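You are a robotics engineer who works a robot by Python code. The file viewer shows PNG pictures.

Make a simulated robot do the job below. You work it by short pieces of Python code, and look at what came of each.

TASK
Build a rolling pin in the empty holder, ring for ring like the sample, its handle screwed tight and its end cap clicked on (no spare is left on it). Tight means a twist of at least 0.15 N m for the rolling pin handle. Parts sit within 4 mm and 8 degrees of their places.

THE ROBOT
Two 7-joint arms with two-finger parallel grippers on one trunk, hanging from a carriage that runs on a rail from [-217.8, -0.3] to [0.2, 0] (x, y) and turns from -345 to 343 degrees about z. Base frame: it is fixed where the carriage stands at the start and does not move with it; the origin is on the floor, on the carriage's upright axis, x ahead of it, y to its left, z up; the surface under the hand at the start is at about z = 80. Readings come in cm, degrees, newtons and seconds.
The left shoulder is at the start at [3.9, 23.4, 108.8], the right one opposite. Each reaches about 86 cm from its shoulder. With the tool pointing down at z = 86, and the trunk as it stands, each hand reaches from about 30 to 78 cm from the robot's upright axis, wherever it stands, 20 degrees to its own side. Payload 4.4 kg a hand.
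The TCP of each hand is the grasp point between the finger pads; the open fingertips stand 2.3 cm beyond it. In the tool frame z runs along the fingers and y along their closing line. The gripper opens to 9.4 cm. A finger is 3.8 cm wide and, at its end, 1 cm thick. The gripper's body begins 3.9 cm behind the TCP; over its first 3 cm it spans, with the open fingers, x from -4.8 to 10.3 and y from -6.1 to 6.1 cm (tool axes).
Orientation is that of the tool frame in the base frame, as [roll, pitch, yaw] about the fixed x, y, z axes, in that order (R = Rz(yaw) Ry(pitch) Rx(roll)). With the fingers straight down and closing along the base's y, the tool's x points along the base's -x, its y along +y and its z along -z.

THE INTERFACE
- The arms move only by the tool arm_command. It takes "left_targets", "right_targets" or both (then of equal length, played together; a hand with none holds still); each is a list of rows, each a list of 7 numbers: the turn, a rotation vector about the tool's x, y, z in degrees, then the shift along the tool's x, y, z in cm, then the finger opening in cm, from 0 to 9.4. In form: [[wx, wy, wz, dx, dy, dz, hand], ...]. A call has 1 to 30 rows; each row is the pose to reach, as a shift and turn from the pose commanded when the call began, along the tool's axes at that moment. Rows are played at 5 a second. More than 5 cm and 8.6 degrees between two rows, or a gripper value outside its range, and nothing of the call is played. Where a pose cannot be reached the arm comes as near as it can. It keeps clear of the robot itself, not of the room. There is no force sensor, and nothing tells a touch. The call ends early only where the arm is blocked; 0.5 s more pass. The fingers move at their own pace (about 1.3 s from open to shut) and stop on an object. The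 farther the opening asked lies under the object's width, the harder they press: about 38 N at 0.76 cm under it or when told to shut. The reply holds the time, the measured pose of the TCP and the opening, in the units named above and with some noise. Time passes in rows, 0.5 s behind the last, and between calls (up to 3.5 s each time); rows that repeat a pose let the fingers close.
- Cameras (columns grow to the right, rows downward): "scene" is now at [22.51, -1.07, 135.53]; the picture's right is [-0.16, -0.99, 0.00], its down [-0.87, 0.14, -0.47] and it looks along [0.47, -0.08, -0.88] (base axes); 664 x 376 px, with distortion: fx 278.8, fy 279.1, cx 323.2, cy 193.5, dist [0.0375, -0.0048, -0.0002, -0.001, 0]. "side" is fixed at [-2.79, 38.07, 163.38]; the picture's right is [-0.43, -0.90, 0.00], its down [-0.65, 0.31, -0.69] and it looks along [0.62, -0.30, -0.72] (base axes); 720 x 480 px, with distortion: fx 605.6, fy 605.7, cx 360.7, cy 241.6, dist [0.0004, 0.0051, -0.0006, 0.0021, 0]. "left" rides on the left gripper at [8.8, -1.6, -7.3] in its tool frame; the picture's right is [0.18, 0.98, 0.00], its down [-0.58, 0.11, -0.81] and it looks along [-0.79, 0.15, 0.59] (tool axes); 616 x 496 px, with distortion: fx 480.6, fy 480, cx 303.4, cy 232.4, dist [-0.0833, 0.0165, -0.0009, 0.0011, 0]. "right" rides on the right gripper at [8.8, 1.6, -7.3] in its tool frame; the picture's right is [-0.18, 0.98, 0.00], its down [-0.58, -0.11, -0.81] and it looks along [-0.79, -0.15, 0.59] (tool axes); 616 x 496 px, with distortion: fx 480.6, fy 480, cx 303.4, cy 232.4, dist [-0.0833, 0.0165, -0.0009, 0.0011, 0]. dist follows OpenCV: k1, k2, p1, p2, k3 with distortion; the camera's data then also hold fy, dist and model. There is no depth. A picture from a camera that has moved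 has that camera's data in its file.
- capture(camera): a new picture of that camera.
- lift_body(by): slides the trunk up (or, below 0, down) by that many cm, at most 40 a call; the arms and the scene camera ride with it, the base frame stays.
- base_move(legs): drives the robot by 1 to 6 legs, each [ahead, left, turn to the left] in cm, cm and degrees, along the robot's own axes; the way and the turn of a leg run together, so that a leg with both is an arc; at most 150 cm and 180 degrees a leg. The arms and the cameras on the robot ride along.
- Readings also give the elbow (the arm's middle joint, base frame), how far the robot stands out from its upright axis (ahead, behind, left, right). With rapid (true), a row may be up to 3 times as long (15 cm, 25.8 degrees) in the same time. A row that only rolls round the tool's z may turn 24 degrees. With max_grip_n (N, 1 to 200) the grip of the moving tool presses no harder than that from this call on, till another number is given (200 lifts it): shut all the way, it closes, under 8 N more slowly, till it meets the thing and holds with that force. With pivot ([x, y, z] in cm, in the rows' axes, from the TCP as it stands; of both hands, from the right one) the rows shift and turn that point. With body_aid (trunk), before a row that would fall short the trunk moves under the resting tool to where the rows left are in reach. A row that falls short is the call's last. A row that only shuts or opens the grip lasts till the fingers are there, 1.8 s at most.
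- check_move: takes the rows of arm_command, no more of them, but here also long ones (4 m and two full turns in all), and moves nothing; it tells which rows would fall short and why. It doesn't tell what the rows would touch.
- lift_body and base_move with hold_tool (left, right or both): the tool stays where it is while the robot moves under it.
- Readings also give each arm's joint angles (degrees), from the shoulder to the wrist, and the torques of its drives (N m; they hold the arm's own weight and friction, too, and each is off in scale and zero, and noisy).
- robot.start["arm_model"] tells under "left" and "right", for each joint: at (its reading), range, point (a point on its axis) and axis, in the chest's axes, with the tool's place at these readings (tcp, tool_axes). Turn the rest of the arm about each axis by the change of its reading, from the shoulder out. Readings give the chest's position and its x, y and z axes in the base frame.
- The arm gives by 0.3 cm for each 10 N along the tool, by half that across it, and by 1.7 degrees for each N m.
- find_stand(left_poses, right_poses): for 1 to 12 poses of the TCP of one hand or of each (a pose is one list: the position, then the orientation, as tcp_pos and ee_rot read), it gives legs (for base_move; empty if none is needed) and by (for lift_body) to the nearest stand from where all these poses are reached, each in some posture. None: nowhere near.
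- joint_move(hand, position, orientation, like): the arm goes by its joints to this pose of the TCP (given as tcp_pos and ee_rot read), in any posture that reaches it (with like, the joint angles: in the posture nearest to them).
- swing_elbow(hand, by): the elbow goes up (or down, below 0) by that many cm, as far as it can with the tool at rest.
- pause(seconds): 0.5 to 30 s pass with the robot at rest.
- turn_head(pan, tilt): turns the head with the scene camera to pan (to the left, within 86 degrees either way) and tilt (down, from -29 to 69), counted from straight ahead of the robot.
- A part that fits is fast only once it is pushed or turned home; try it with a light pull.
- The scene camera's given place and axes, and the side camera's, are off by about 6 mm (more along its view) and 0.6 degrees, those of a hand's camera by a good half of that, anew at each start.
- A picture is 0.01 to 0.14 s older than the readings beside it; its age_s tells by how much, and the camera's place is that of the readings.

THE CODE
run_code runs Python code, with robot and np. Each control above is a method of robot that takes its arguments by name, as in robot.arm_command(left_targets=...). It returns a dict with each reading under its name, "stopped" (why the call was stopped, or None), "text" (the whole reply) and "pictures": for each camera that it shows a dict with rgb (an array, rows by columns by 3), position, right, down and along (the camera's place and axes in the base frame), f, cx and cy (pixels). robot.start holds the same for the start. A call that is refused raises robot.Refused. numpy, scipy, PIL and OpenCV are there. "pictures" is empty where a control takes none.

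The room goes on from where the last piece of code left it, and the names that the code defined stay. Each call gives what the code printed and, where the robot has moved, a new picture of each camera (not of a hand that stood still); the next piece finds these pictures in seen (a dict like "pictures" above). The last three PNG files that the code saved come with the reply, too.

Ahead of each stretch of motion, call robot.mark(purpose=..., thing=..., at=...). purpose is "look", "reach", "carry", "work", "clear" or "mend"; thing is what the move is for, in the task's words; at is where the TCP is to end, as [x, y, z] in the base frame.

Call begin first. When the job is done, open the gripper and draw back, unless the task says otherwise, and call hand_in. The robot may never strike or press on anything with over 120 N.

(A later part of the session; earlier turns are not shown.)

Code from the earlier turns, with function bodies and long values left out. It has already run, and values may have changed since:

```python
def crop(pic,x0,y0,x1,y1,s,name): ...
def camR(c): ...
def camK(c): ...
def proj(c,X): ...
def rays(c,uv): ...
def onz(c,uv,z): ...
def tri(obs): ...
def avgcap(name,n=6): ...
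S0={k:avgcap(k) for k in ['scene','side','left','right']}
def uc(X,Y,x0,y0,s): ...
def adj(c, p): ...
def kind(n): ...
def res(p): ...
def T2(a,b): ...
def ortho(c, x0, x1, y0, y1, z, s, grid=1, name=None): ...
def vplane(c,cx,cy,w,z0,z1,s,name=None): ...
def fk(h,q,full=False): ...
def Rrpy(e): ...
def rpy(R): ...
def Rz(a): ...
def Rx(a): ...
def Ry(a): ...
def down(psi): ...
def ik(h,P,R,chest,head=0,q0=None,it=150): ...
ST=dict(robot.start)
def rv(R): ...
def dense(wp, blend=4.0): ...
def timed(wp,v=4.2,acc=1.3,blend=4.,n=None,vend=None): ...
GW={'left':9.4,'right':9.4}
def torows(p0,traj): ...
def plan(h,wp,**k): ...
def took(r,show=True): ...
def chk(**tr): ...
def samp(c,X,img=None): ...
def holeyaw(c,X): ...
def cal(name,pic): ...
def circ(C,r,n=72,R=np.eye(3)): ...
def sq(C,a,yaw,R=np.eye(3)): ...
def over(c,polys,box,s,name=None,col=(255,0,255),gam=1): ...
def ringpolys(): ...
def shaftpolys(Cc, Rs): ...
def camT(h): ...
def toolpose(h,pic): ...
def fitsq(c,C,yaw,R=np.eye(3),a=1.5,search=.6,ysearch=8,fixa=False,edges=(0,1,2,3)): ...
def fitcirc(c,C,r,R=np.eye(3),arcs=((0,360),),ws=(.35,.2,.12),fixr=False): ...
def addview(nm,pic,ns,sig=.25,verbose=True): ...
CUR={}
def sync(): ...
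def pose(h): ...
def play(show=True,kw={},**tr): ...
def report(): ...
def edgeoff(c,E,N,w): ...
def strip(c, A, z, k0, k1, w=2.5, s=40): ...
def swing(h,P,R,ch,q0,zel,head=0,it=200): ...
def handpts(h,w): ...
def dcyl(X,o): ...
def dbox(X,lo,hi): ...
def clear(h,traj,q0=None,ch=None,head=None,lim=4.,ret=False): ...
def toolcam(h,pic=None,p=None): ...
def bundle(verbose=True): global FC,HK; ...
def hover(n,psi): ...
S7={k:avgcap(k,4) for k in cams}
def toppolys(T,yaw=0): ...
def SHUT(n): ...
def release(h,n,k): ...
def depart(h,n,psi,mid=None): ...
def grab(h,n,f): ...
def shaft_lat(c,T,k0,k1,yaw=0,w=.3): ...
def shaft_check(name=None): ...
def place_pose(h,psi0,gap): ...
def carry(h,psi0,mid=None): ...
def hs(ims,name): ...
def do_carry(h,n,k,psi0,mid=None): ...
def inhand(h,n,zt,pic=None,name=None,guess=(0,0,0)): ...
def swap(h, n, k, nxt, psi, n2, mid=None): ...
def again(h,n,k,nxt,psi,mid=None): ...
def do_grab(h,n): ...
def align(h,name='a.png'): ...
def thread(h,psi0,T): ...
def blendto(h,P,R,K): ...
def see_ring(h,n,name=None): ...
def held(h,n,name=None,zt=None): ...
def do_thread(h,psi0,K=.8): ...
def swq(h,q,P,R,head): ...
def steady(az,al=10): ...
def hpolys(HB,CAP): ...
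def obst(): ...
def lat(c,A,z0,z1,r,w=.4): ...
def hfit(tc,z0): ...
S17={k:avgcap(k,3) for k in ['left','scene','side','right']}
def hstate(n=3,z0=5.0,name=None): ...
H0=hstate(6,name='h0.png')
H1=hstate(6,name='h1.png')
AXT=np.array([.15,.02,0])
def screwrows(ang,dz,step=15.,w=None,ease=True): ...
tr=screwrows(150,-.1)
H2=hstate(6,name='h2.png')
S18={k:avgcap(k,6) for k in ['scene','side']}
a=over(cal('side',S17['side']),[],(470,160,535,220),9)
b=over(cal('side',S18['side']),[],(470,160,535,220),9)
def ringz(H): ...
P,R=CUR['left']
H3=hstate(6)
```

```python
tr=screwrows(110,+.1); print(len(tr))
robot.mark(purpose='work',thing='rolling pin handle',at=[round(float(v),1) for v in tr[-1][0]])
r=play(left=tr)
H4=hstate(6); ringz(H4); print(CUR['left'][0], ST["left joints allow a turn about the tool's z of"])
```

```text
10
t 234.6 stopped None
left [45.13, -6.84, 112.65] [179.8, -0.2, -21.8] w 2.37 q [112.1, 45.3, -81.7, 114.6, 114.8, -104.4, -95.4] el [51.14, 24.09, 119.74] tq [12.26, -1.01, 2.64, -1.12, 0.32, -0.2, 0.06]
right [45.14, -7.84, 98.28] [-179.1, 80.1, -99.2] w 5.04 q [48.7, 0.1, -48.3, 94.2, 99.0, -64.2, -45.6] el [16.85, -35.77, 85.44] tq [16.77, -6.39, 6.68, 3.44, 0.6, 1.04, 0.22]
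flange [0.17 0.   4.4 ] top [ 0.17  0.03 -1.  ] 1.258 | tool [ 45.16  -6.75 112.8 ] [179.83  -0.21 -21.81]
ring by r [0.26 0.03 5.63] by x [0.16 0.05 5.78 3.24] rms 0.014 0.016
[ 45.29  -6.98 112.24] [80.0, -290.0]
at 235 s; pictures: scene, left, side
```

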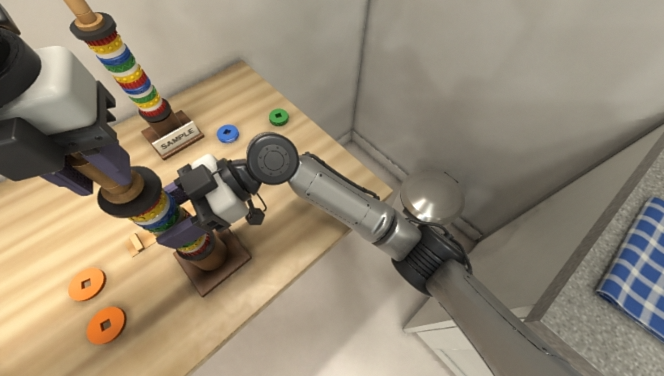

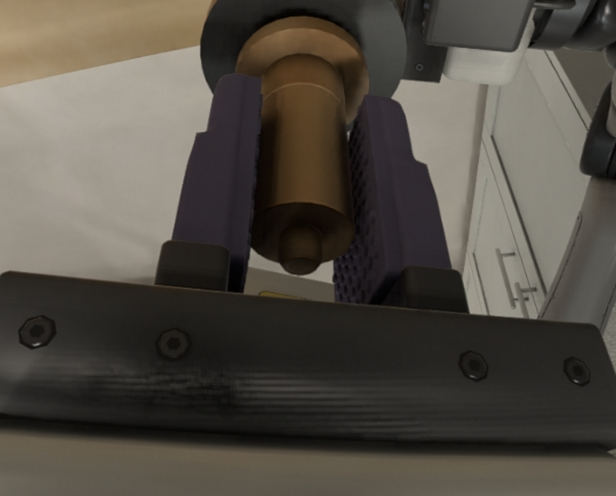

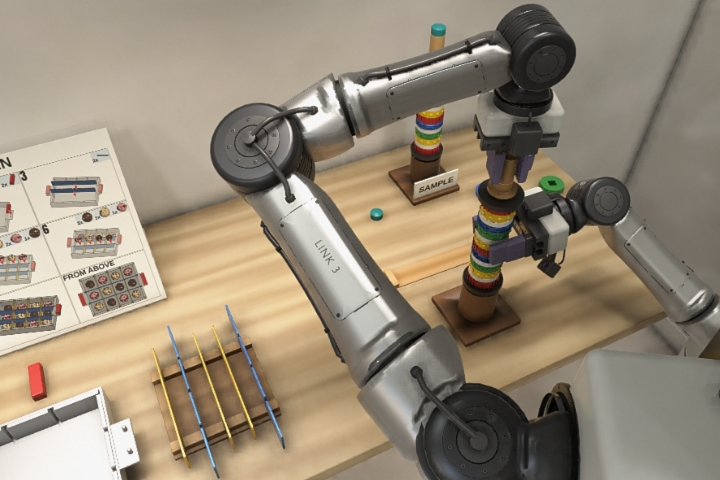

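```python
S19={k:avgcap(k,8) for k in ['scene','side']}
tr=screwrows(70,0); print(len(tr))
robot.mark(purpose='work',thing='rolling pin handle',at=[round(float(v),1) for v in tr[-1][0]])
r=play(left=tr)
H5=hstate(6); ringz(H5); print(CUR['left'][0], ST["left joints allow a turn about the tool's z of"])
S20={k:avgcap(k,8) for k in ['scene','side']}
hs([over(cal('scene',S['scene']),[],(90,155,175,225),5) for S in (S18,S19,S20)],'sc.png')
hs([over(cal('side',S['side']),[],(470,160,535,220),7) for S in (S18,S19,S20)],'sd.png')
```

```text
7
t 236.4 stopped None
left [45.45, -6.81, 112.65] [179.8, -0.4, -91.9] w 2.37 q [107.5, 45.0, -76.4, 114.6, 113.1, -107.3, -164.5] el [51.8, 23.33, 117.79] tq [11.99, -0.72, 2.66, -1.7, -0.09, -0.05, 0.17]
right [45.19, -7.84, 98.28] [179.9, 79.9, -100.0] w 5.04 q [48.5, 0.2, -48.3, 94.0, 99.0, -64.2, -45.8] el [16.61, -35.86, 85.15] tq [16.82, -6.0, 6.1, 3.75, 0.65, 0.76, 0.23]
flange [0.17 0.01 4.4 ] top [ 0.15  0.02 -1.  ] 1.274 | tool [ 45.57  -6.57 112.75] [179.83  -0.32 -91.84]
ring by r [ 0.19 -0.05  5.6 ] by x [ 0.16 -0.04  5.64  3.21] rms 0.019 0.013
[ 45.44  -6.9  112.24] [10.0, -360.0]
at 236 s; pictures: scene, left, side, sc.png, sd.png
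```

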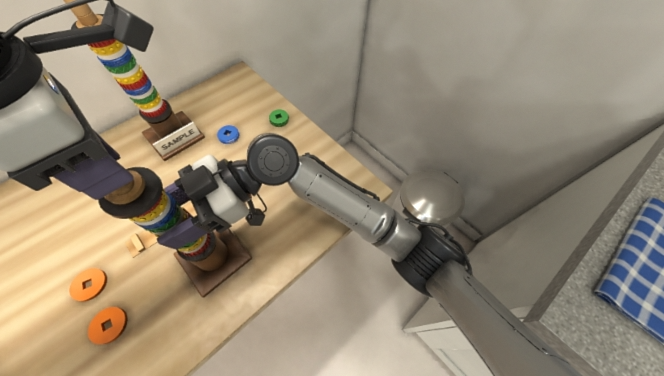

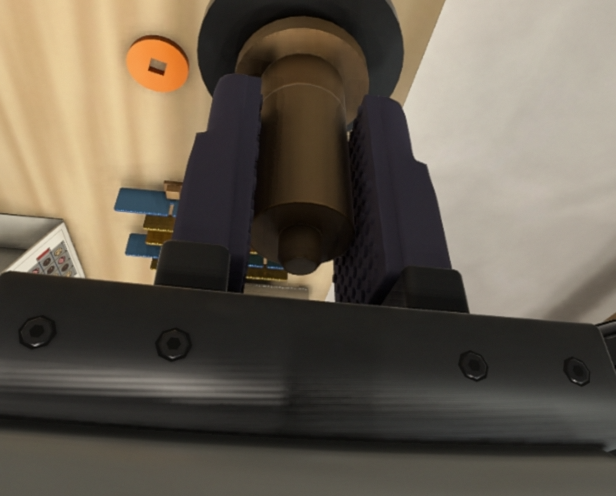

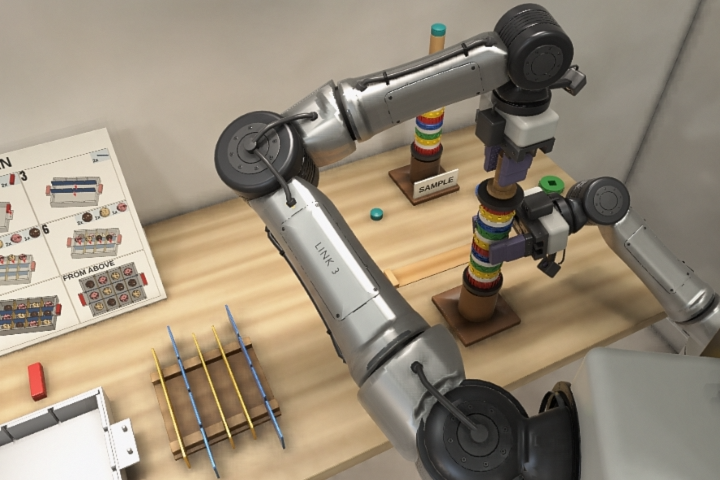

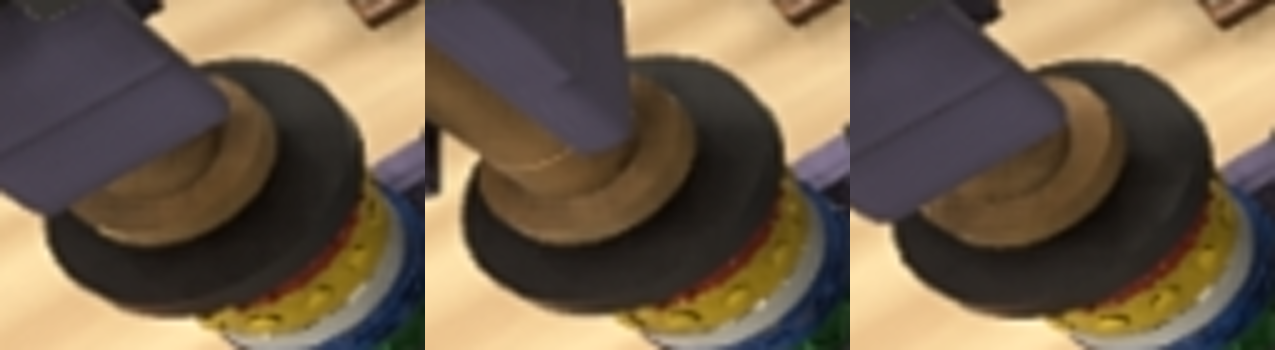

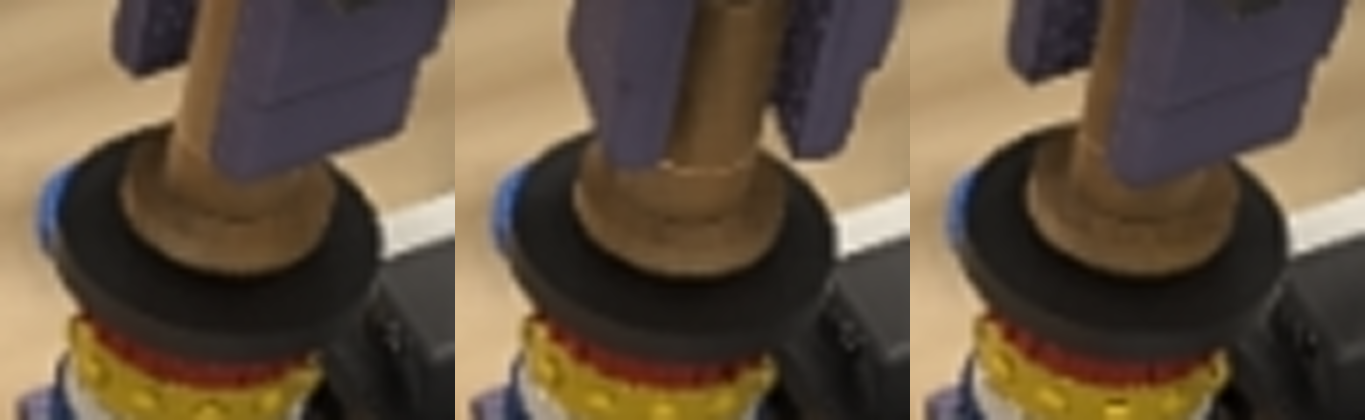

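```python
names=[k for k in globals() if k[0]=='S' and k[1:].isdigit()]; print(names)
ims=[]
for k in sorted(names,key=lambda s:int(s[1:])):
    S=globals()[k]
    if not isinstance(S,dict): continue
    for cam in S:
        try:
            c=cal(cam,S[cam]); X=np.array([78,-15.7,108.]); 
            if (X-c['position'])@c['along']<1: continue
            uv=proj(c,X)[0]; h_,w_=c['rgb'].shape[:2]
            if 10<uv[0]<w_-10 and 10<uv[1]<h_-10: print(k,cam,uv.round(),c['position'].round(1),round(np.linalg.norm(X-c['position'])/c['f'],3))
        except Exception as e: pass
```

```text
['S0', 'S1', 'S2', 'S3', 'S4', 'S5', 'S6', 'S7', 'S8', 'S9', 'S10', 'S11', 'S12', 'S13', 'S14', 'S15', 'S16', 'S17', 'S18', 'S19', 'S20']
S0 side [434.  62.] [ -2.7  37.9 163.2] 0.184
S0 right [471. 295.] [ 48.9 -21.3 123.1] 0.069
S1 side [434.  62.] [ -2.7  37.9 163.2] 0.184
S2 side [434.  62.] [ -2.7  37.9 163.2] 0.184
S3 side [434.  62.] [ -2.7  37.9 163.2] 0.184
S4 side [434.  62.] [ -2.7  37.9 163.2] 0.184
S5 side [434.  62.] [ -2.7  37.9 163.2] 0.184
S6 side [434.  62.] [ -2.7  37.9 163.2] 0.184
S7 side [434.  62.] [ -2.7  37.9 163.2] 0.184
S7 left [124. 409.] [ 36.2  -8.4 119.1] 0.091
S8 side [434.  62.] [ -2.7  37.9 163.2] 0.184
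S8 left [122. 429.] [ 36.3  -8.6 117.5] 0.09
S9 side [434.  62.] [ -2.7  37.9 163.2] 0.184
S9 left [110. 478.] [ 36.4  -8.5 113.7] 0.089
S10 side [434.  62.] [ -2.7  37.9 163.2] 0.184
S11 side [434.  62.] [ -2.7  37.9 163.2] 0.184
S12 scene [86. 20.] [ 19.  -13.1 135.2] 0.233
S12 side [434.  62.] [ -2.7  37.9 163.2] 0.184
S13 left [121. 407.] [ 36.4  -8.4 119.1] 0.091
S13 scene [87. 21.] [ 19.  -13.1 135.3] 0.233
S13 side [434.  62.] [ -2.7  37.9 163.2] 0.184
S14 scene [87. 21.] [ 19.  -13.1 135.4] 0.234
S14 side [434.  62.] [ -2.7  37.9 163.2] 0.184
S15 scene [87. 21.] [ 18.9 -13.1 135.4] 0.234
S15 side [434.  62.] [ -2.7  37.9 163.2] 0.184
S16 scene [87. 21.] [ 18.9 -13.1 135.3] 0.234
S16 side [434.  62.] [ -2.7  37.9 163.2] 0.184
S17 scene [87. 21.] [ 18.9 -13.1 135.3] 0.234
S17 side [434.  62.] [ -2.7  37.9 163.2] 0.184
S18 scene [87. 21.] [ 19.  -13.1 135.3] 0.233
S18 side [434.  62.] [ -2.7  37.9 163.2] 0.184
S19 scene [86. 20.] [ 19.  -13.1 135.1] 0.233
S19 side [434.  62.] [ -2.7  37.9 163.2] 0.184
S20 scene [87. 21.] [ 19.  -13.1 135.3] 0.233
S20 side [434.  62.] [ -2.7  37.9 163.2] 0.184
at 236 s; pictures: none, as the robot has not moved
```

```python
c=cal('right',S0['right']); a=over(c,[],(400,170,560,380),4,gam=.7)
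c2=cal('side',S0['side']); b=over(c2,[],(410,15,460,90),11,gam=.7)
hs([a,b],'smp.png')
c3=cal('left',S7['left']); over(c3,[],(40,300,200,480),5,'smp2.png',gam=.7); print(SM if 'SM' in globals() else '')
```

```text
at 236 s; pictures: smp.png, smp2.png
```

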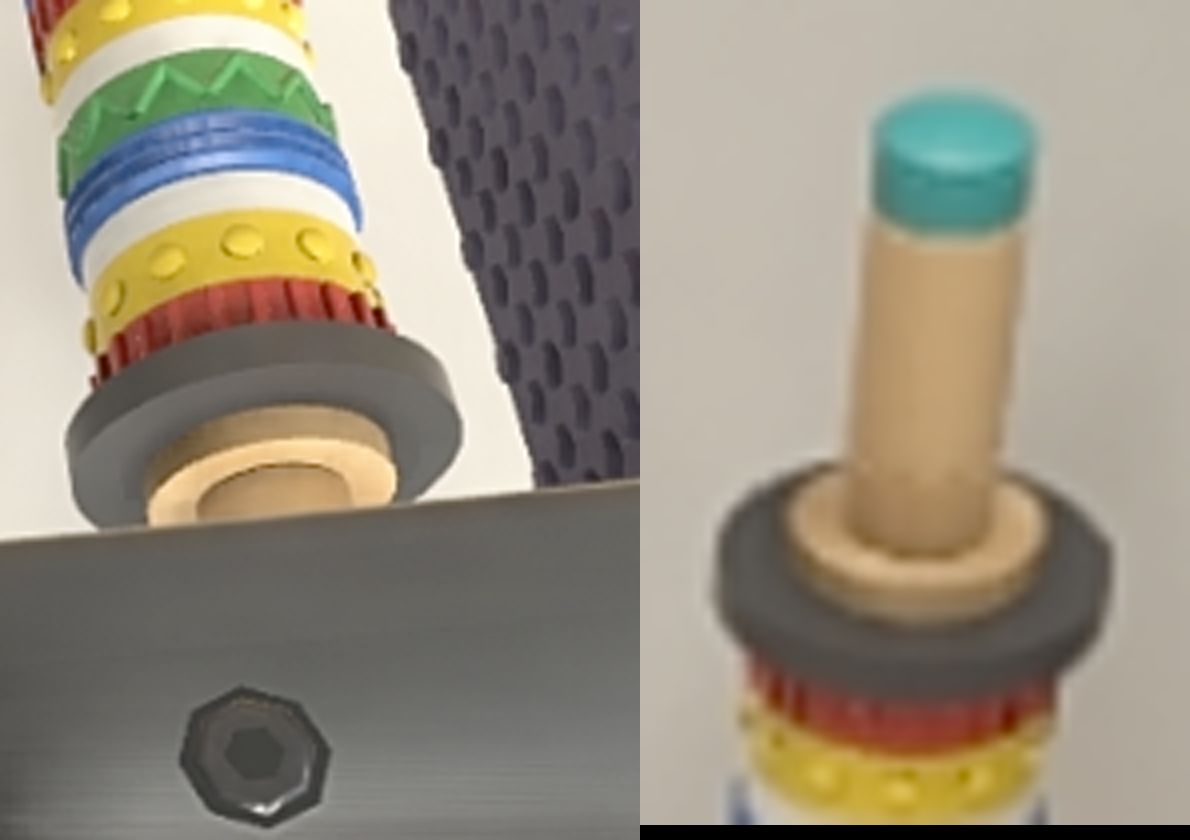

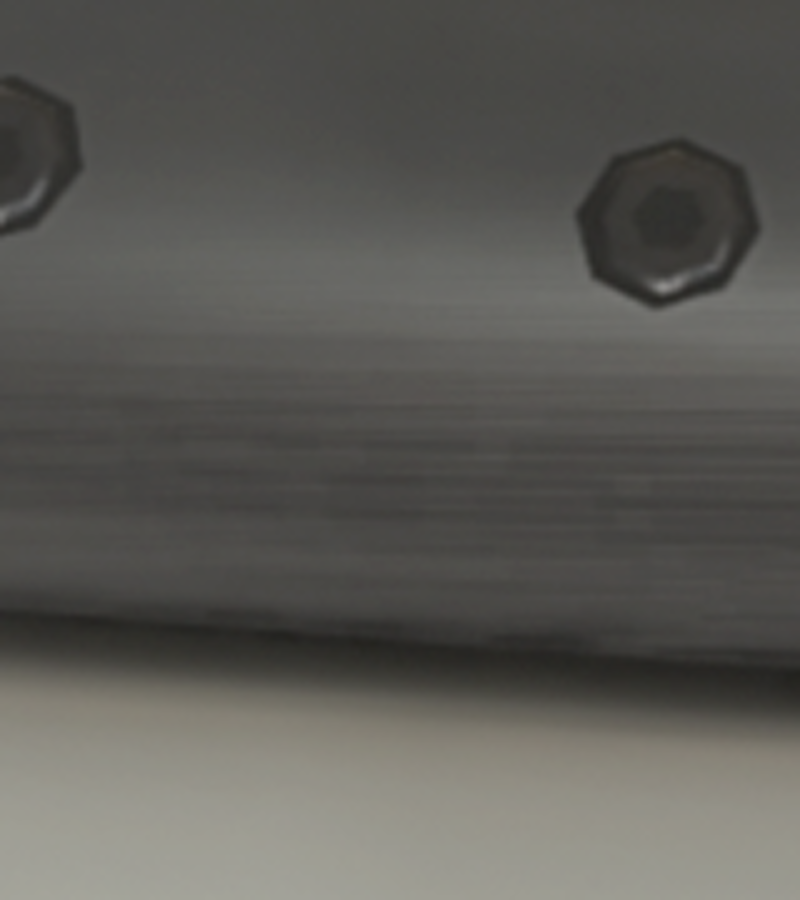

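```python
def gapm(c,A,zr,name=None,box=None,s=8,zs=np.arange(-.2,1.6,.02)):
    d=(c['position']-[A[0],A[1],0])[:2]; az=np.degrees(np.arctan2(d[1],d[0]))
    g=fitcirc(c,[A[0],A[1],zr],3.2,arcs=((az+85,az+135),(az-135,az-85)),ws=(.4,.25,.2),fixr=True)
    C=g['C']; th=np.radians(np.arange(az-35,az+35,2.)); N=np.c_[np.cos(th),np.sin(th),0*th]
    im=c['rgb'].astype(float)
    Y=np.array([samp(c,C+2.0*N+[0,0,z],im).mean(0)@[.3,.59,.11] for z in zs])
    G=np.gradient(Y); k=np.argmax(G*(zs<.9))
    # the ring's near top edge
    Y2=np.array([samp(c,C+3.2*N+[0,0,z],im).mean(0)@[.3,.59,.11] for z in zs-1.2])
    print('ring',C,round(g['rms'],3),'flange bottom edge at +',round(zs[k],2))
    if name is not None: return over(c,[circ(C,3.2),circ(C+[0,0,zs[k]],2.0)],box,s,gam=.6)
ims=[gapm(cal('right',S0['right']),(78,-15.7),107.2,1,(410,230,530,320),5),
 gapm(cal('side',S0['side']),(78,-15.7),107.2,1,(410,45,460,90),10)]
hs(ims,'g1.png')
ims=[]
for S in (S17,S18,S19,S20):
    a=gapm(cal('scene',S['scene']),(45.4,-7.05),107.2,1,(90,155,175,225),7); b=gapm(cal('side',S['side']),(45.4,-7.05),107.2,1,(470,160,535,220),8)
hs([a,b],'g2.png')
```

```text
ring [ 78.25 -15.85 107.2 ] 0.049 flange bottom edge at + 0.64
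ring [ 78.28 -15.93 107.2 ] 0.027 flange bottom edge at + 0.66
ring [ 45.3   -7.11 107.2 ] 0.017 flange bottom edge at + 0.9
ring [ 45.35  -6.97 107.2 ] 0.026 flange bottom edge at + 0.9
ring [ 45.27  -7.11 107.2 ] 0.053 flange bottom edge at + 0.62
ring [ 45.31  -6.96 107.2 ] 0.027 flange bottom edge at + 0.64
ring [ 45.25  -7.09 107.2 ] 0.019 flange bottom edge at + 0.62
ring [ 45.33  -6.95 107.2 ] 0.026 flange bottom edge at + 0.56
ring [ 45.33  -7.05 107.2 ] 0.049 flange bottom edge at + 0.58
ring [ 45.39  -6.93 107.2 ] 0.021 flange bottom edge at + 0.56
at 236 s; pictures: g1.png, g2.png
```

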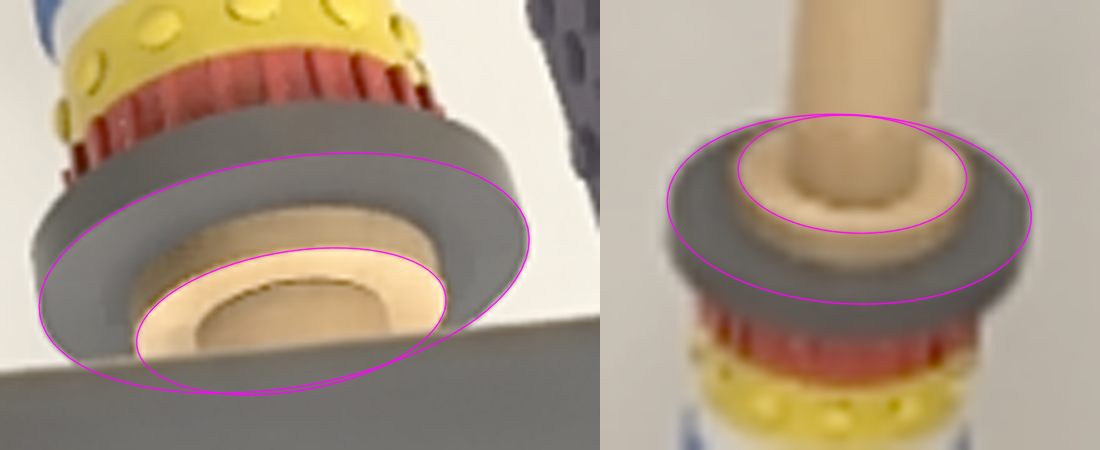

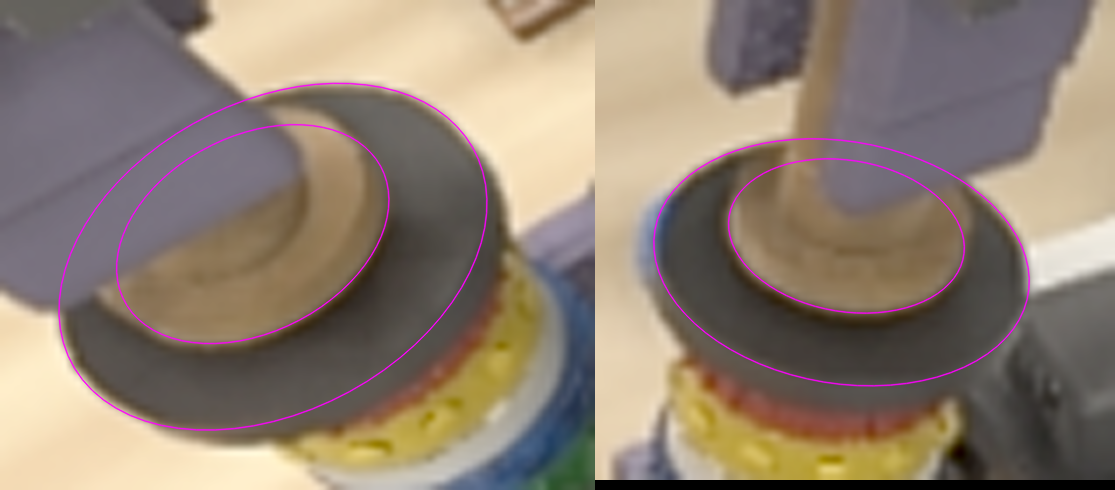

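```python
P,R=CUR['left']
robot.mark(purpose='work',thing='rolling pin handle',at=[45.4,-6.9,113.1])
r=play(left=[(P+[0,0,.3],R,1.5),(P+[0,0,.6],R,1.5),(P+[0,0,.85],R,1.5)])
H6=hstate(6); ringz(H6); print(CUR['left'][0])
S21={k:avgcap(k,8) for k in ['scene','side']}
for S in (S21,):
    a=gapm(cal('scene',S['scene']),(45.4,-7.05),107.2,1,(90,155,175,225),7); b=gapm(cal('side',S['side']),(45.4,-7.05),107.2,1,(470,160,535,220),8)
hs([a,b],'g2.png')
```

```text
t 237.2 stopped None
left [45.34, -6.82, 112.96] [179.9, -0.3, -92.0] w 2.37 q [107.6, 44.8, -76.2, 114.4, 113.1, -107.6, -164.5] el [52.06, 23.21, 117.96] tq [21.86, -1.44, 7.96, -4.4, 0.42, 0.03, 0.16]
right [45.2, -7.73, 98.32] [-179.4, 80.0, -99.4] w 5.04 q [48.6, 0.1, -48.2, 94.0, 99.1, -64.2, -45.8] el [16.68, -35.96, 85.06] tq [16.0, -5.62, 4.86, 3.75, 0.56, 0.44, 0.28]
flange [0.17 0.   4.4 ] top [ 0.16  0.02 -1.  ] 1.267 | tool [ 45.28  -6.71 112.77] [179.87  -0.2  -91.87]
ring by r [ 0.17 -0.05  5.61] by x [ 0.16 -0.05  5.63  3.21] rms 0.016 0.022
[ 45.44  -6.9  113.09]
ring [ 45.35  -7.05 107.2 ] 0.038 flange bottom edge at + 0.58
ring [ 45.39  -6.98 107.2 ] 0.022 flange bottom edge at + 0.58
at 237 s; pictures: scene, side, g2.png
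```

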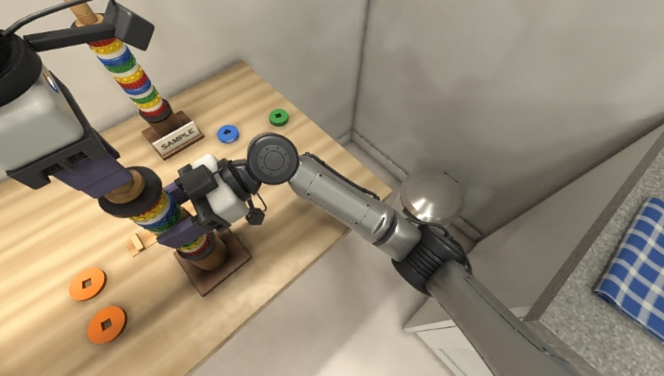

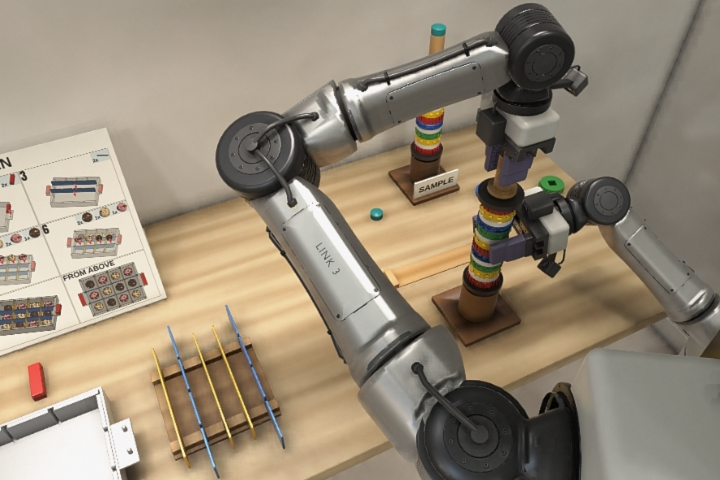

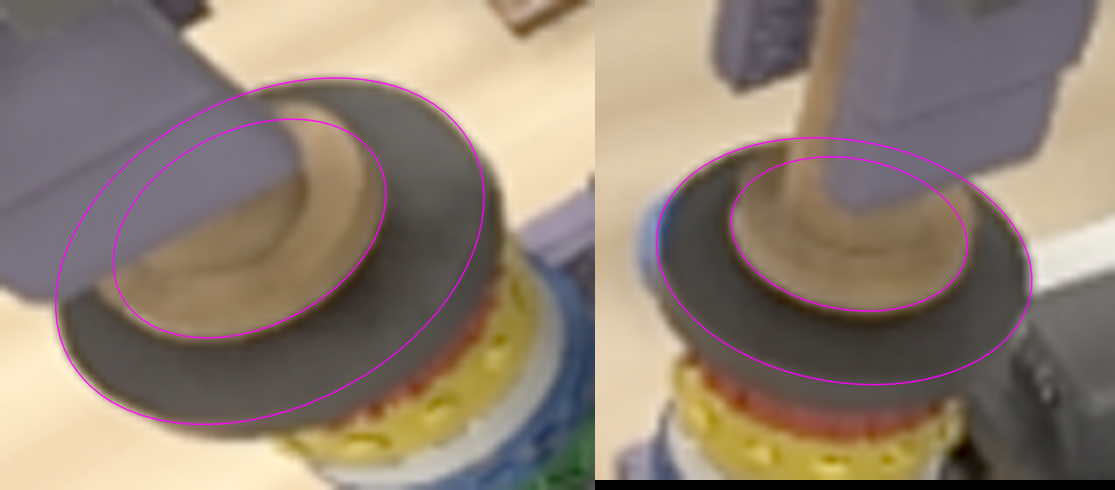

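```python
def regrip(ang,dz0,dz,wopen=3.8,w=1.5):
    P0,R0=CUR['left']; P0=P0+[0,0,dz0]; CUR0=CUR['left']
    pre=[(P0,R0,GW['left'])] if dz0 else []
    CUR['left']=(P0,R0); t=screwrows(-ang,dz,step=23.,w=wopen); CUR['left']=CUR0
    return pre+[(P0,R0,wopen)]+t+[(t[-1][0],t[-1][1],w)]
tr=regrip(325,-.45,-.5); print(len(tr)); _=chk(left=tr)
robot.mark(purpose='reach',thing='rolling pin handle',at=[round(float(v),1) for v in tr[-1][0]])
r=play(left=tr)
H7=hstate(6,z0=4.5,name='h1.png'); print(CUR['left'][0], ST["left joints allow a turn about the tool's z of"])
```

```text
20
left hand would fall short: row 12, 13, 14, 15, 16, 17, 18, 19, 20 (row 12: joint 6, 7 at its end (1 is at the shoulder); short by 0.2 cm and 154.0 degrees; another posture of the arm reaches the last pose; with body_aid the robot looks for a place from which the rows are in reach)
t 242.5 stopped None
left [45.35, -6.68, 112.23] [-179.6, -0.1, -126.9] w 2.41 q [145.3, 39.2, -125.8, 115.2, 128.5, -78.8, 144.4] el [43.52, 25.55, 132.89] tq [14.53, -3.5, 4.51, -5.13, 0.28, -0.04, 0.13]
right [45.24, -7.77, 98.2] [-179.4, 80.0, -99.4] w 5.04 q [48.5, 0.2, -48.3, 94.1, 99.0, -64.2, -45.9] el [16.56, -35.97, 85.1] tq [16.26, -5.69, 6.01, 3.78, 0.79, 0.73, 0.18]
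flange [0.14 0.01 3.9 ] top [ 0.09  0.04 -1.5 ] 1.259 | tool [ 45.43  -6.7  112.25] [-179.82   -0.12 -126.92]
[ 45.53  -6.95 112.14] [330.0, -40.0]
at 243 s; pictures: scene, left, side, h1.png
```

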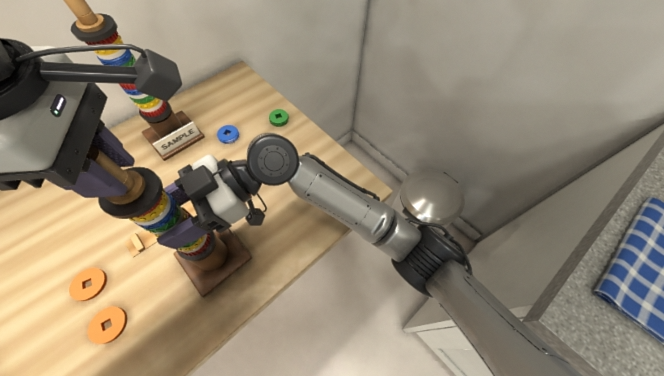

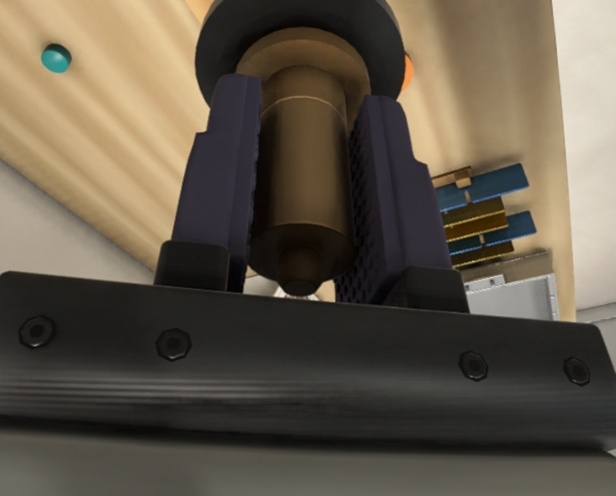

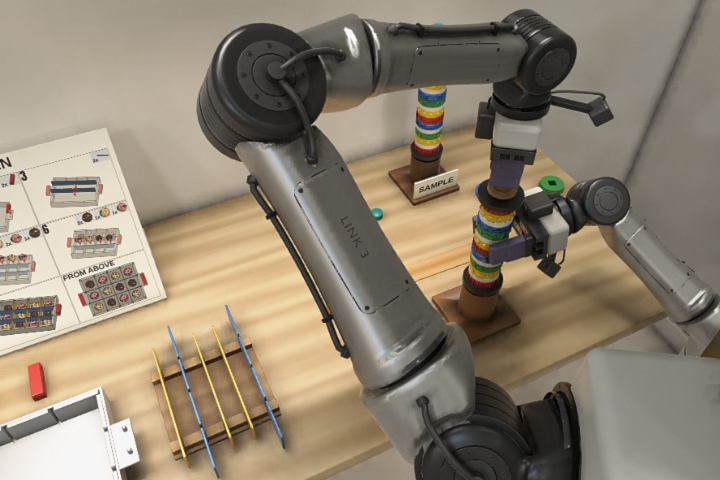

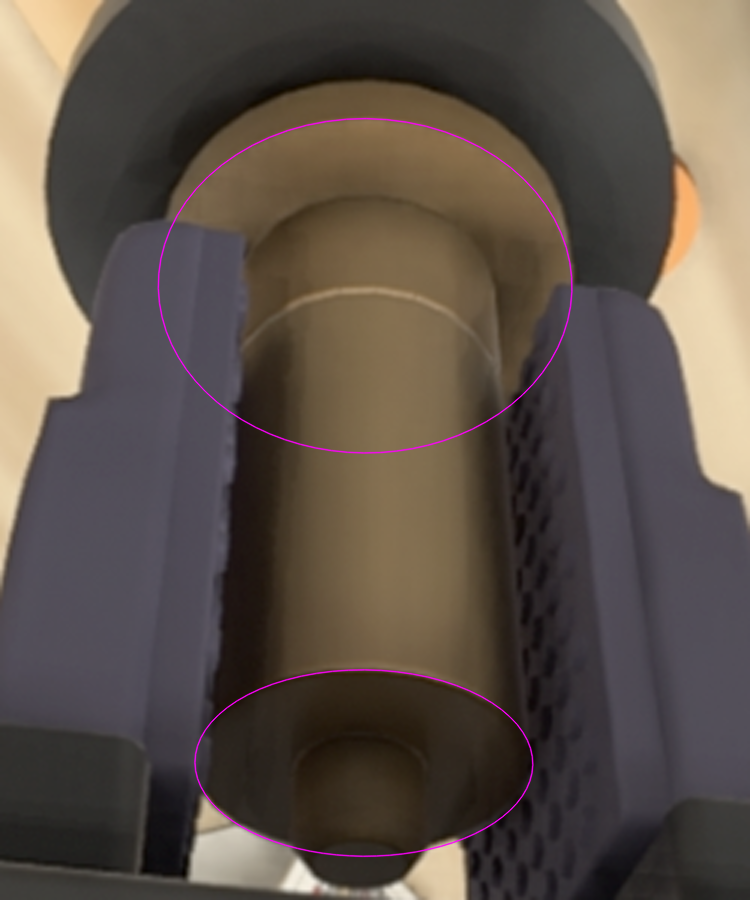

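```python
def turn(ang,step=22.):
    tr=screwrows(ang,-.16*ang/360,step=step)
    robot.mark(purpose='work',thing='rolling pin handle',at=[round(float(v),1) for v in tr[-1][0]])
    r=play(show=False,left=tr)
    print('t',r['time'],'L',r['left_tcp_pos'],r['left_ee_rot'],'cmd yaw',rpy(CUR['left'][1])[2].round(1),'j7',r['left_joint angles'][6],'tq',r['left_joint torques'],'| R tq',r['right_joint torques'],r['right_ee_rot'])
    return r
ringz(H7)
for k in range(2):
    r=turn(158)
    H=hstate(4,z0=4.5); ringz(H)
    if r['left_joint torques'][6]<-.12: print('twist felt'); break
S22={k:avgcap(k,8) for k in ['scene','side']}
for S in (S22,):
    a=gapm(cal('scene',S['scene']),(45.4,-7.05),107.2,1,(90,155,175,225),7); b=gapm(cal('side',S['side']),(45.4,-7.05),107.2,1,(470,160,535,220),8)
hs([a,b],'g2.png')
```

```text
ring by r [ 0.15 -0.05  5.09] by x [ 0.16 -0.05  5.08  3.2 ] rms 0.028 0.025
t 244.9 L [45.15, -6.88, 112.12] [-179.8, 0.3, 74.7] cmd yaw 75.0 j7 -3.8 tq [16.48, -2.5, 5.54, -4.0, 0.4, 0.02, 0.11] | R tq [16.83, -5.79, 5.7, 3.58, 0.72, 0.67, 0.25] [-179.7, 80.0, -99.7]
flange [0.13 0.01 3.9 ] top [ 0.1   0.04 -1.5 ] 1.259 | tool [ 45.26  -6.95 112.2 ] [-179.92    0.34   74.75]
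ring by r [0.11 0.06 4.98] by x [0.16 0.05 4.9  3.18] rms 0.026 0.023
t 247.4 L [45.38, -6.79, 112.03] [179.8, -0.2, -83.2] cmd yaw -83.0 j7 -156.0 tq [17.59, -0.12, 5.94, -2.91, 0.01, 0.15, 0.24] | R tq [16.63, -5.2, 5.7, 4.16, 0.79, 0.54, 0.16] [179.8, 80.0, -100.2]
flange [0.14 0.01 3.9 ] top [ 0.09  0.04 -1.5 ] 1.264 | tool [ 45.43  -6.74 112.12] [179.93  -0.05 -83.26]
ring by r [ 0.18 -0.03  4.93] by x [ 0.16 -0.03  4.95  3.21] rms 0.009 0.013
ring [ 45.33  -7.04 107.2 ] 0.05 flange bottom edge at + 0.44
ring [ 45.34  -6.93 107.2 ] 0.029 flange bottom edge at + 0.46
at 247 s; pictures: scene, left, side, g2.png
```

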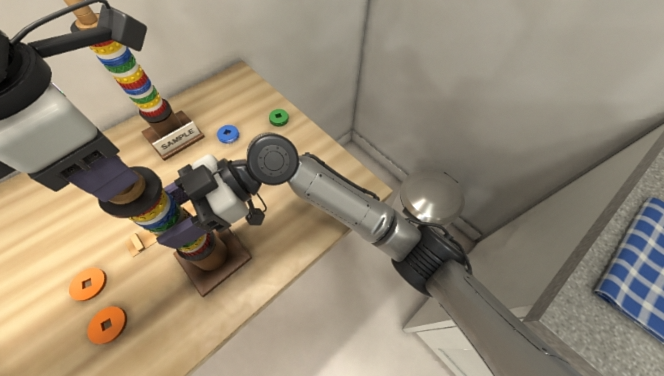

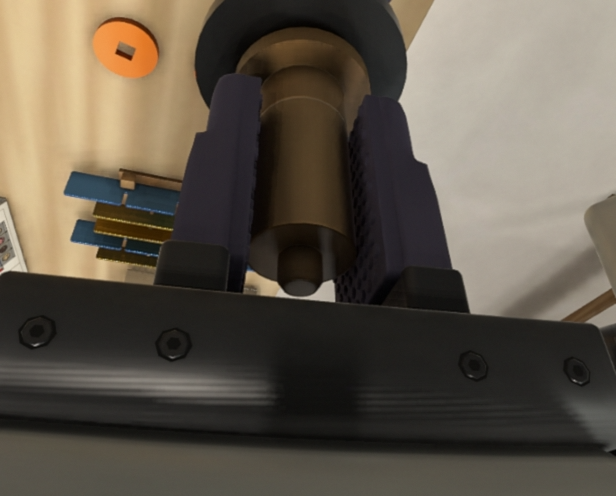

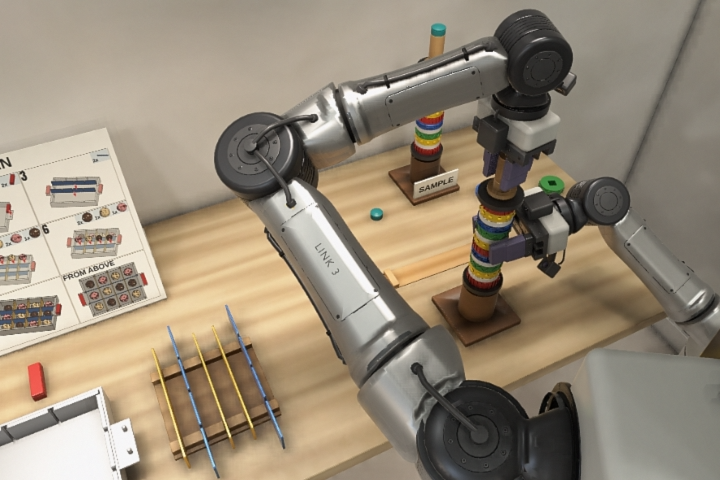

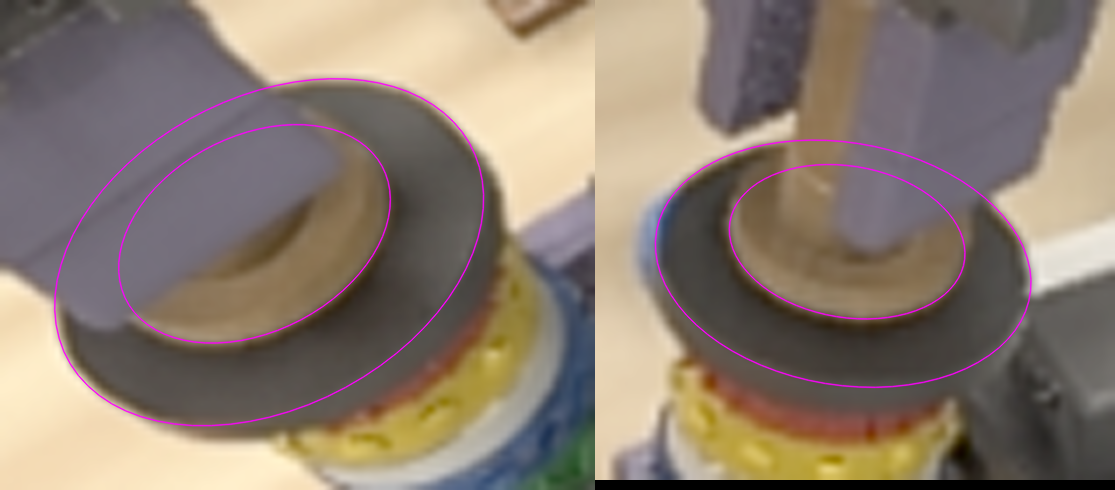

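```python
def cycle(back,parts):
    tr=regrip(back,0,0)
    robot.mark(purpose='reach',thing='rolling pin handle',at=[round(float(v),1) for v in tr[-1][0]])
    r=play(show=False,left=tr); print('regrip',r['left_tcp_pos'],r['left_ee_rot'],'w',r['left_width'],'j7',r['left_joint angles'][6],'tq',r['left_joint torques'],r["left joints allow a turn about the tool's z of"],'el',r['left_elbow'])
    assert abs((r['left_ee_rot'][2]-rpy(CUR['left'][1])[2]+180)%360-180)<3 and r['left_width']<2.6
    H=hstate(3,z0=4.5); ringz(H)
    for a in parts:
        r=turn(a); H=hstate(3,z0=4.5); ringz(H)
        if r['left_joint torques'][6]<-.12: print('twist felt'); break
    S={k:avgcap(k,8) for k in ['scene','side']}
    a=gapm(cal('scene',S['scene']),(45.4,-7.05),107.2,1,(90,155,175,225),7); b=gapm(cal('side',S['side']),(45.4,-7.05),107.2,1,(470,160,535,220),8)
    hs([a,b],'g2.png'); return S
S23=cycle(320,[320])
```

```text
regrip [45.45, -6.73, 112.02] [180.0, -0.2, -123.0] w 2.41 j7 147.9 tq [14.46, -4.01, 4.95, -5.86, 0.05, 0.01, 0.25] [340.0, -30.0] el [43.68, 25.65, 132.85]
flange [0.14 0.01 3.9 ] top [ 0.09  0.04 -1.5 ] 1.262 | tool [ 45.47  -6.85 112.02] [-180.     -0.16 -123.  ]
ring by r [ 0.14 -0.02  4.96] by x [ 0.16 -0.02  4.93  3.19] rms 0.021 0.022
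t 256.5 L [45.23, -6.8, 111.93] [-180.0, -0.1, -83.2] cmd yaw -83.0 j7 -155.8 tq [17.89, -0.98, 5.85, -3.08, 0.23, -0.07, 0.08] | R tq [16.57, -5.31, 6.09, 3.8, 0.63, 0.71, 0.28] [-179.7, 80.1, -99.7]
flange [0.14 0.01 3.9 ] top [ 0.09  0.04 -1.5 ] 1.265 | tool [ 45.4   -6.63 111.92] [-179.9    -0.28  -83.25]
ring by r [ 0.2  -0.04  4.79] by x [ 0.16 -0.03  4.84  3.21] rms 0.016 0.014
ring [ 45.29  -7.02 107.2 ] 0.066 flange bottom edge at + 0.28
ring [ 45.31  -6.91 107.2 ] 0.032 flange bottom edge at + 0.32
at 256 s; pictures: scene, side, g2.png
```

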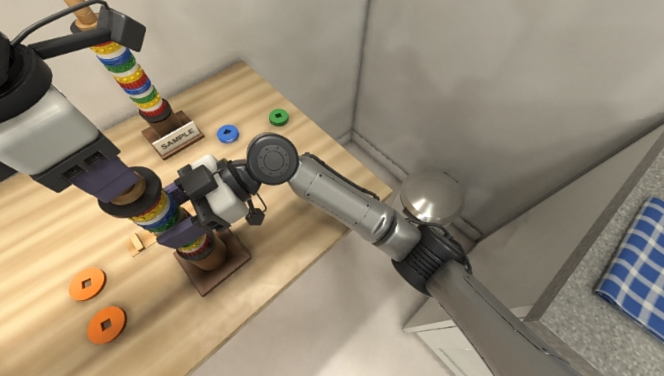

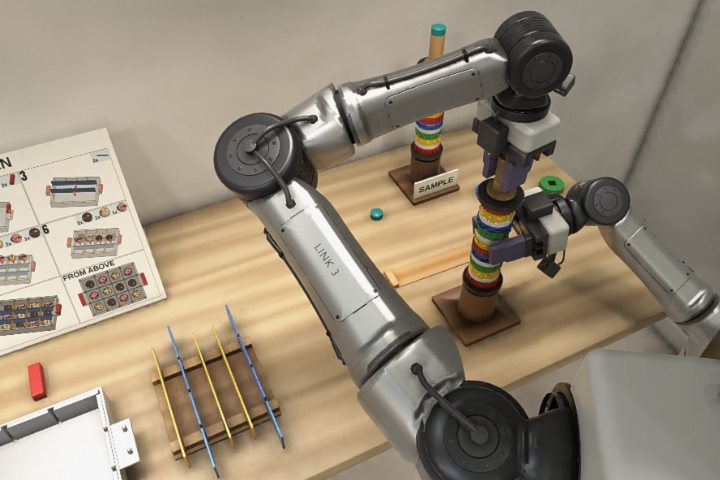

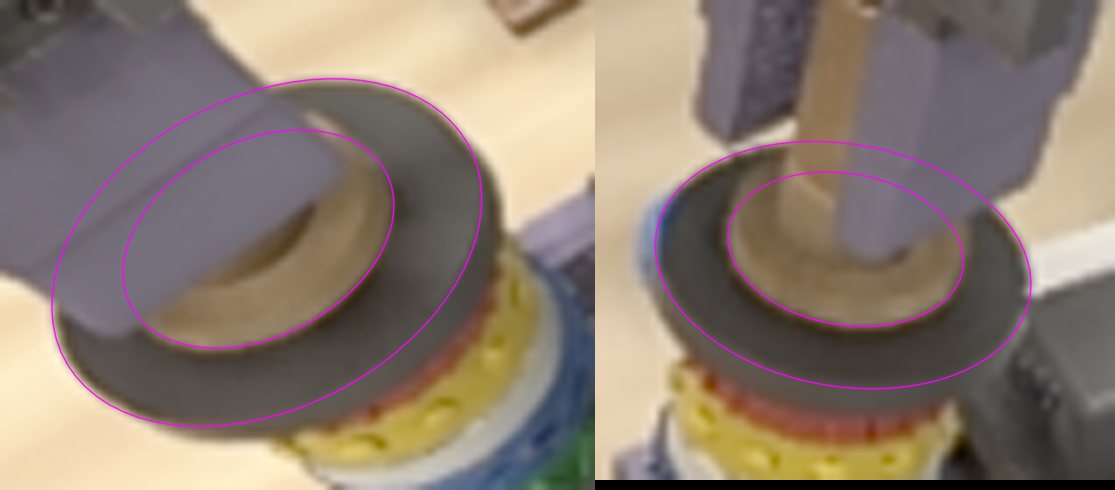

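```python
S24=cycle(320,[160,160])
```

```text
regrip [45.49, -6.67, 111.9] [180.0, 0.0, -123.0] w 2.39 j7 148.6 tq [14.72, -4.0, 4.81, -5.9, 0.17, -0.1, 0.1] [340.0, -30.0] el [44.07, 25.74, 132.0]
flange [0.23 0.01 3.9 ] top [ 0.1   0.06 -1.5 ] 1.28 | tool [ 45.58  -6.67 111.88] [-179.99   -0.03 -123.02]
ring by r [ 0.29 -0.04  4.75] by x [ 0.16 -0.02  4.92  3.25] rms 0.019 0.019
t 263.8 L [45.26, -7.02, 111.83] [179.9, 0.6, 76.7] cmd yaw 77.0 j7 -1.2 tq [17.27, -1.63, 6.57, -3.85, 0.3, -0.25, 0.08] | R tq [16.36, -5.0, 6.18, 3.58, 0.57, 0.73, 0.22] [-179.6, 80.0, -99.4]
flange [0.22 0.02 3.9 ] top [ 0.1   0.06 -1.5 ] 1.278 | tool [ 45.33  -6.91 111.76] [179.93   0.52  76.71]
ring by r [0.24 0.05 4.64] by x [0.16 0.07 4.76 3.23] rms 0.035 0.041
t 266.6 L [45.26, -6.77, 111.67] [-179.9, 0.0, -82.9] cmd yaw -83.0 j7 -155.7 tq [20.35, -1.39, 7.01, -4.49, -0.03, 0.02, 0.06] | R tq [16.48, -5.83, 5.66, 3.77, 0.99, 0.53, 0.22] [-179.6, 80.1, -99.5]
flange [0.23 0.02 3.9 ] top [ 0.1   0.05 -1.5 ] 1.279 | tool [ 45.32  -6.65 111.68] [-179.99   -0.04  -82.91]
ring by r [ 0.31 -0.03  4.59] by x [ 0.16 -0.    4.8   3.26] rms 0.017 0.018
ring [ 45.29  -7.07 107.2 ] 0.069 flange bottom edge at + 0.16
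ring [ 45.35  -6.97 107.2 ] 0.044 flange bottom edge at + 0.16
at 267 s; pictures: scene, side, g2.png
```

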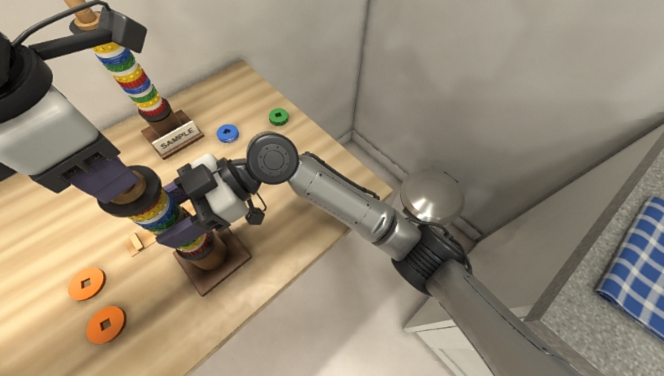

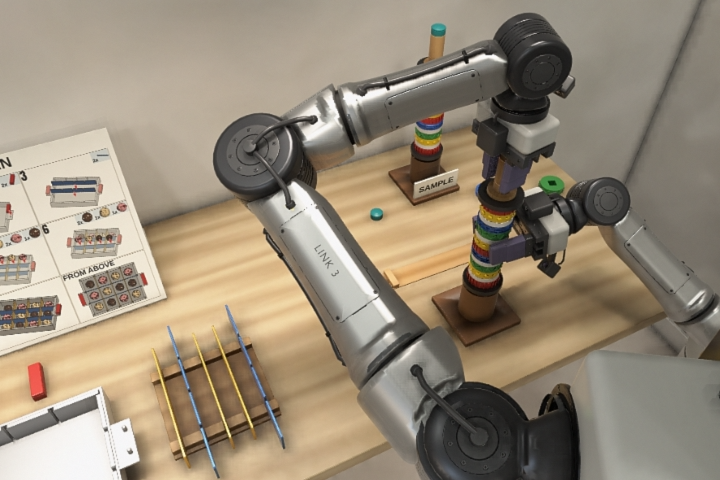

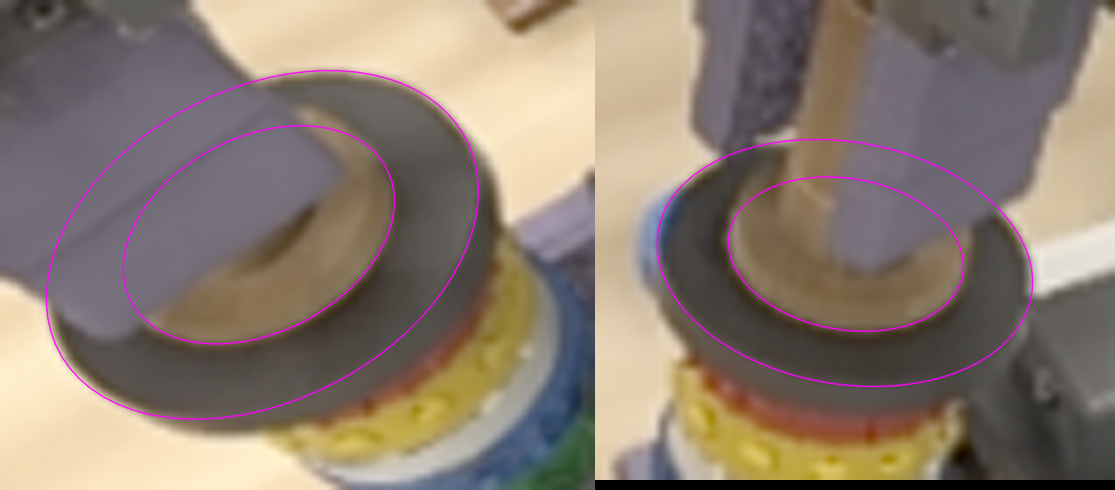

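```python
def turn(ang,step=22.,pitch=.22):
    tr=screwrows(ang,-pitch*ang/360,step=step)
    robot.mark(purpose='work',thing='rolling pin handle',at=[round(float(v),1) for v in tr[-1][0]])
    r=play(show=False,left=tr)
    print('t',r['time'],'L',r['left_tcp_pos'],r['left_ee_rot'],'cmd yaw',rpy(CUR['left'][1])[2].round(1),'j7',r['left_joint angles'][6],'tq',r['left_joint torques'],'| R tq',r['right_joint torques'],r['right_ee_rot'])
    return r
S25=cycle(320,[120,100,100])
```

```text
regrip [45.3, -6.81, 111.82] [-179.7, -0.2, -122.8] w 2.39 j7 149.0 tq [14.55, -2.92, 4.51, -4.33, 0.53, -0.16, 0.13] [340.0, -30.0] el [43.73, 25.74, 132.18]
flange [0.17 0.01 3.9 ] top [ 0.13  0.06 -1.5 ] 1.273 | tool [ 45.51  -6.73 111.8 ] [-179.69   -0.27 -122.79]
ring by r [ 0.17 -0.05  4.73] by x [ 0.16 -0.05  4.74  3.2 ] rms 0.024 0.023
t 274.5 L [45.28, -7.03, 111.73] [-179.8, 0.0, 116.6] cmd yaw 117.0 j7 36.4 tq [14.89, -3.14, 4.81, -3.42, 0.23, -0.02, 0.02] | R tq [17.08, -5.6, 5.8, 3.73, 0.55, 0.78, 0.3] [-179.4, 80.1, -99.3]
flange [0.17 0.02 3.9 ] top [ 0.16  0.02 -1.5 ] 1.252 | tool [ 45.62  -6.97 111.82] [-179.81    0.03  116.56]
ring by r [0.12 0.03 4.63] by x [0.16 0.02 4.58 3.19] rms 0.026 0.026
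t 276.2 L [45.18, -6.9, 111.65] [179.8, 0.4, 17.3] cmd yaw 17.0 j7 -58.6 tq [16.05, -1.92, 6.16, -3.54, 0.29, -0.25, -0.26] | R tq [16.61, -5.77, 6.36, 3.52, 0.92, 0.55, 0.0] [179.8, 80.1, -100.8]
flange [0.26 0.01 3.9 ] top [ 0.18  0.02 -1.5 ] 1.255 | tool [ 45.22  -6.91 111.72] [179.89   0.26  17.31]
ring by r [0.36 0.   4.58] by x [0.16 0.04 4.85 3.27] rms 0.03 0.031
twist felt
ring [ 45.44  -6.99 107.2 ] 0.082 flange bottom edge at + -0.02
ring [ 45.4  -6.9 107.2] 0.058 flange bottom edge at + 0.06
at 276 s; pictures: scene, left, side, g2.png
```

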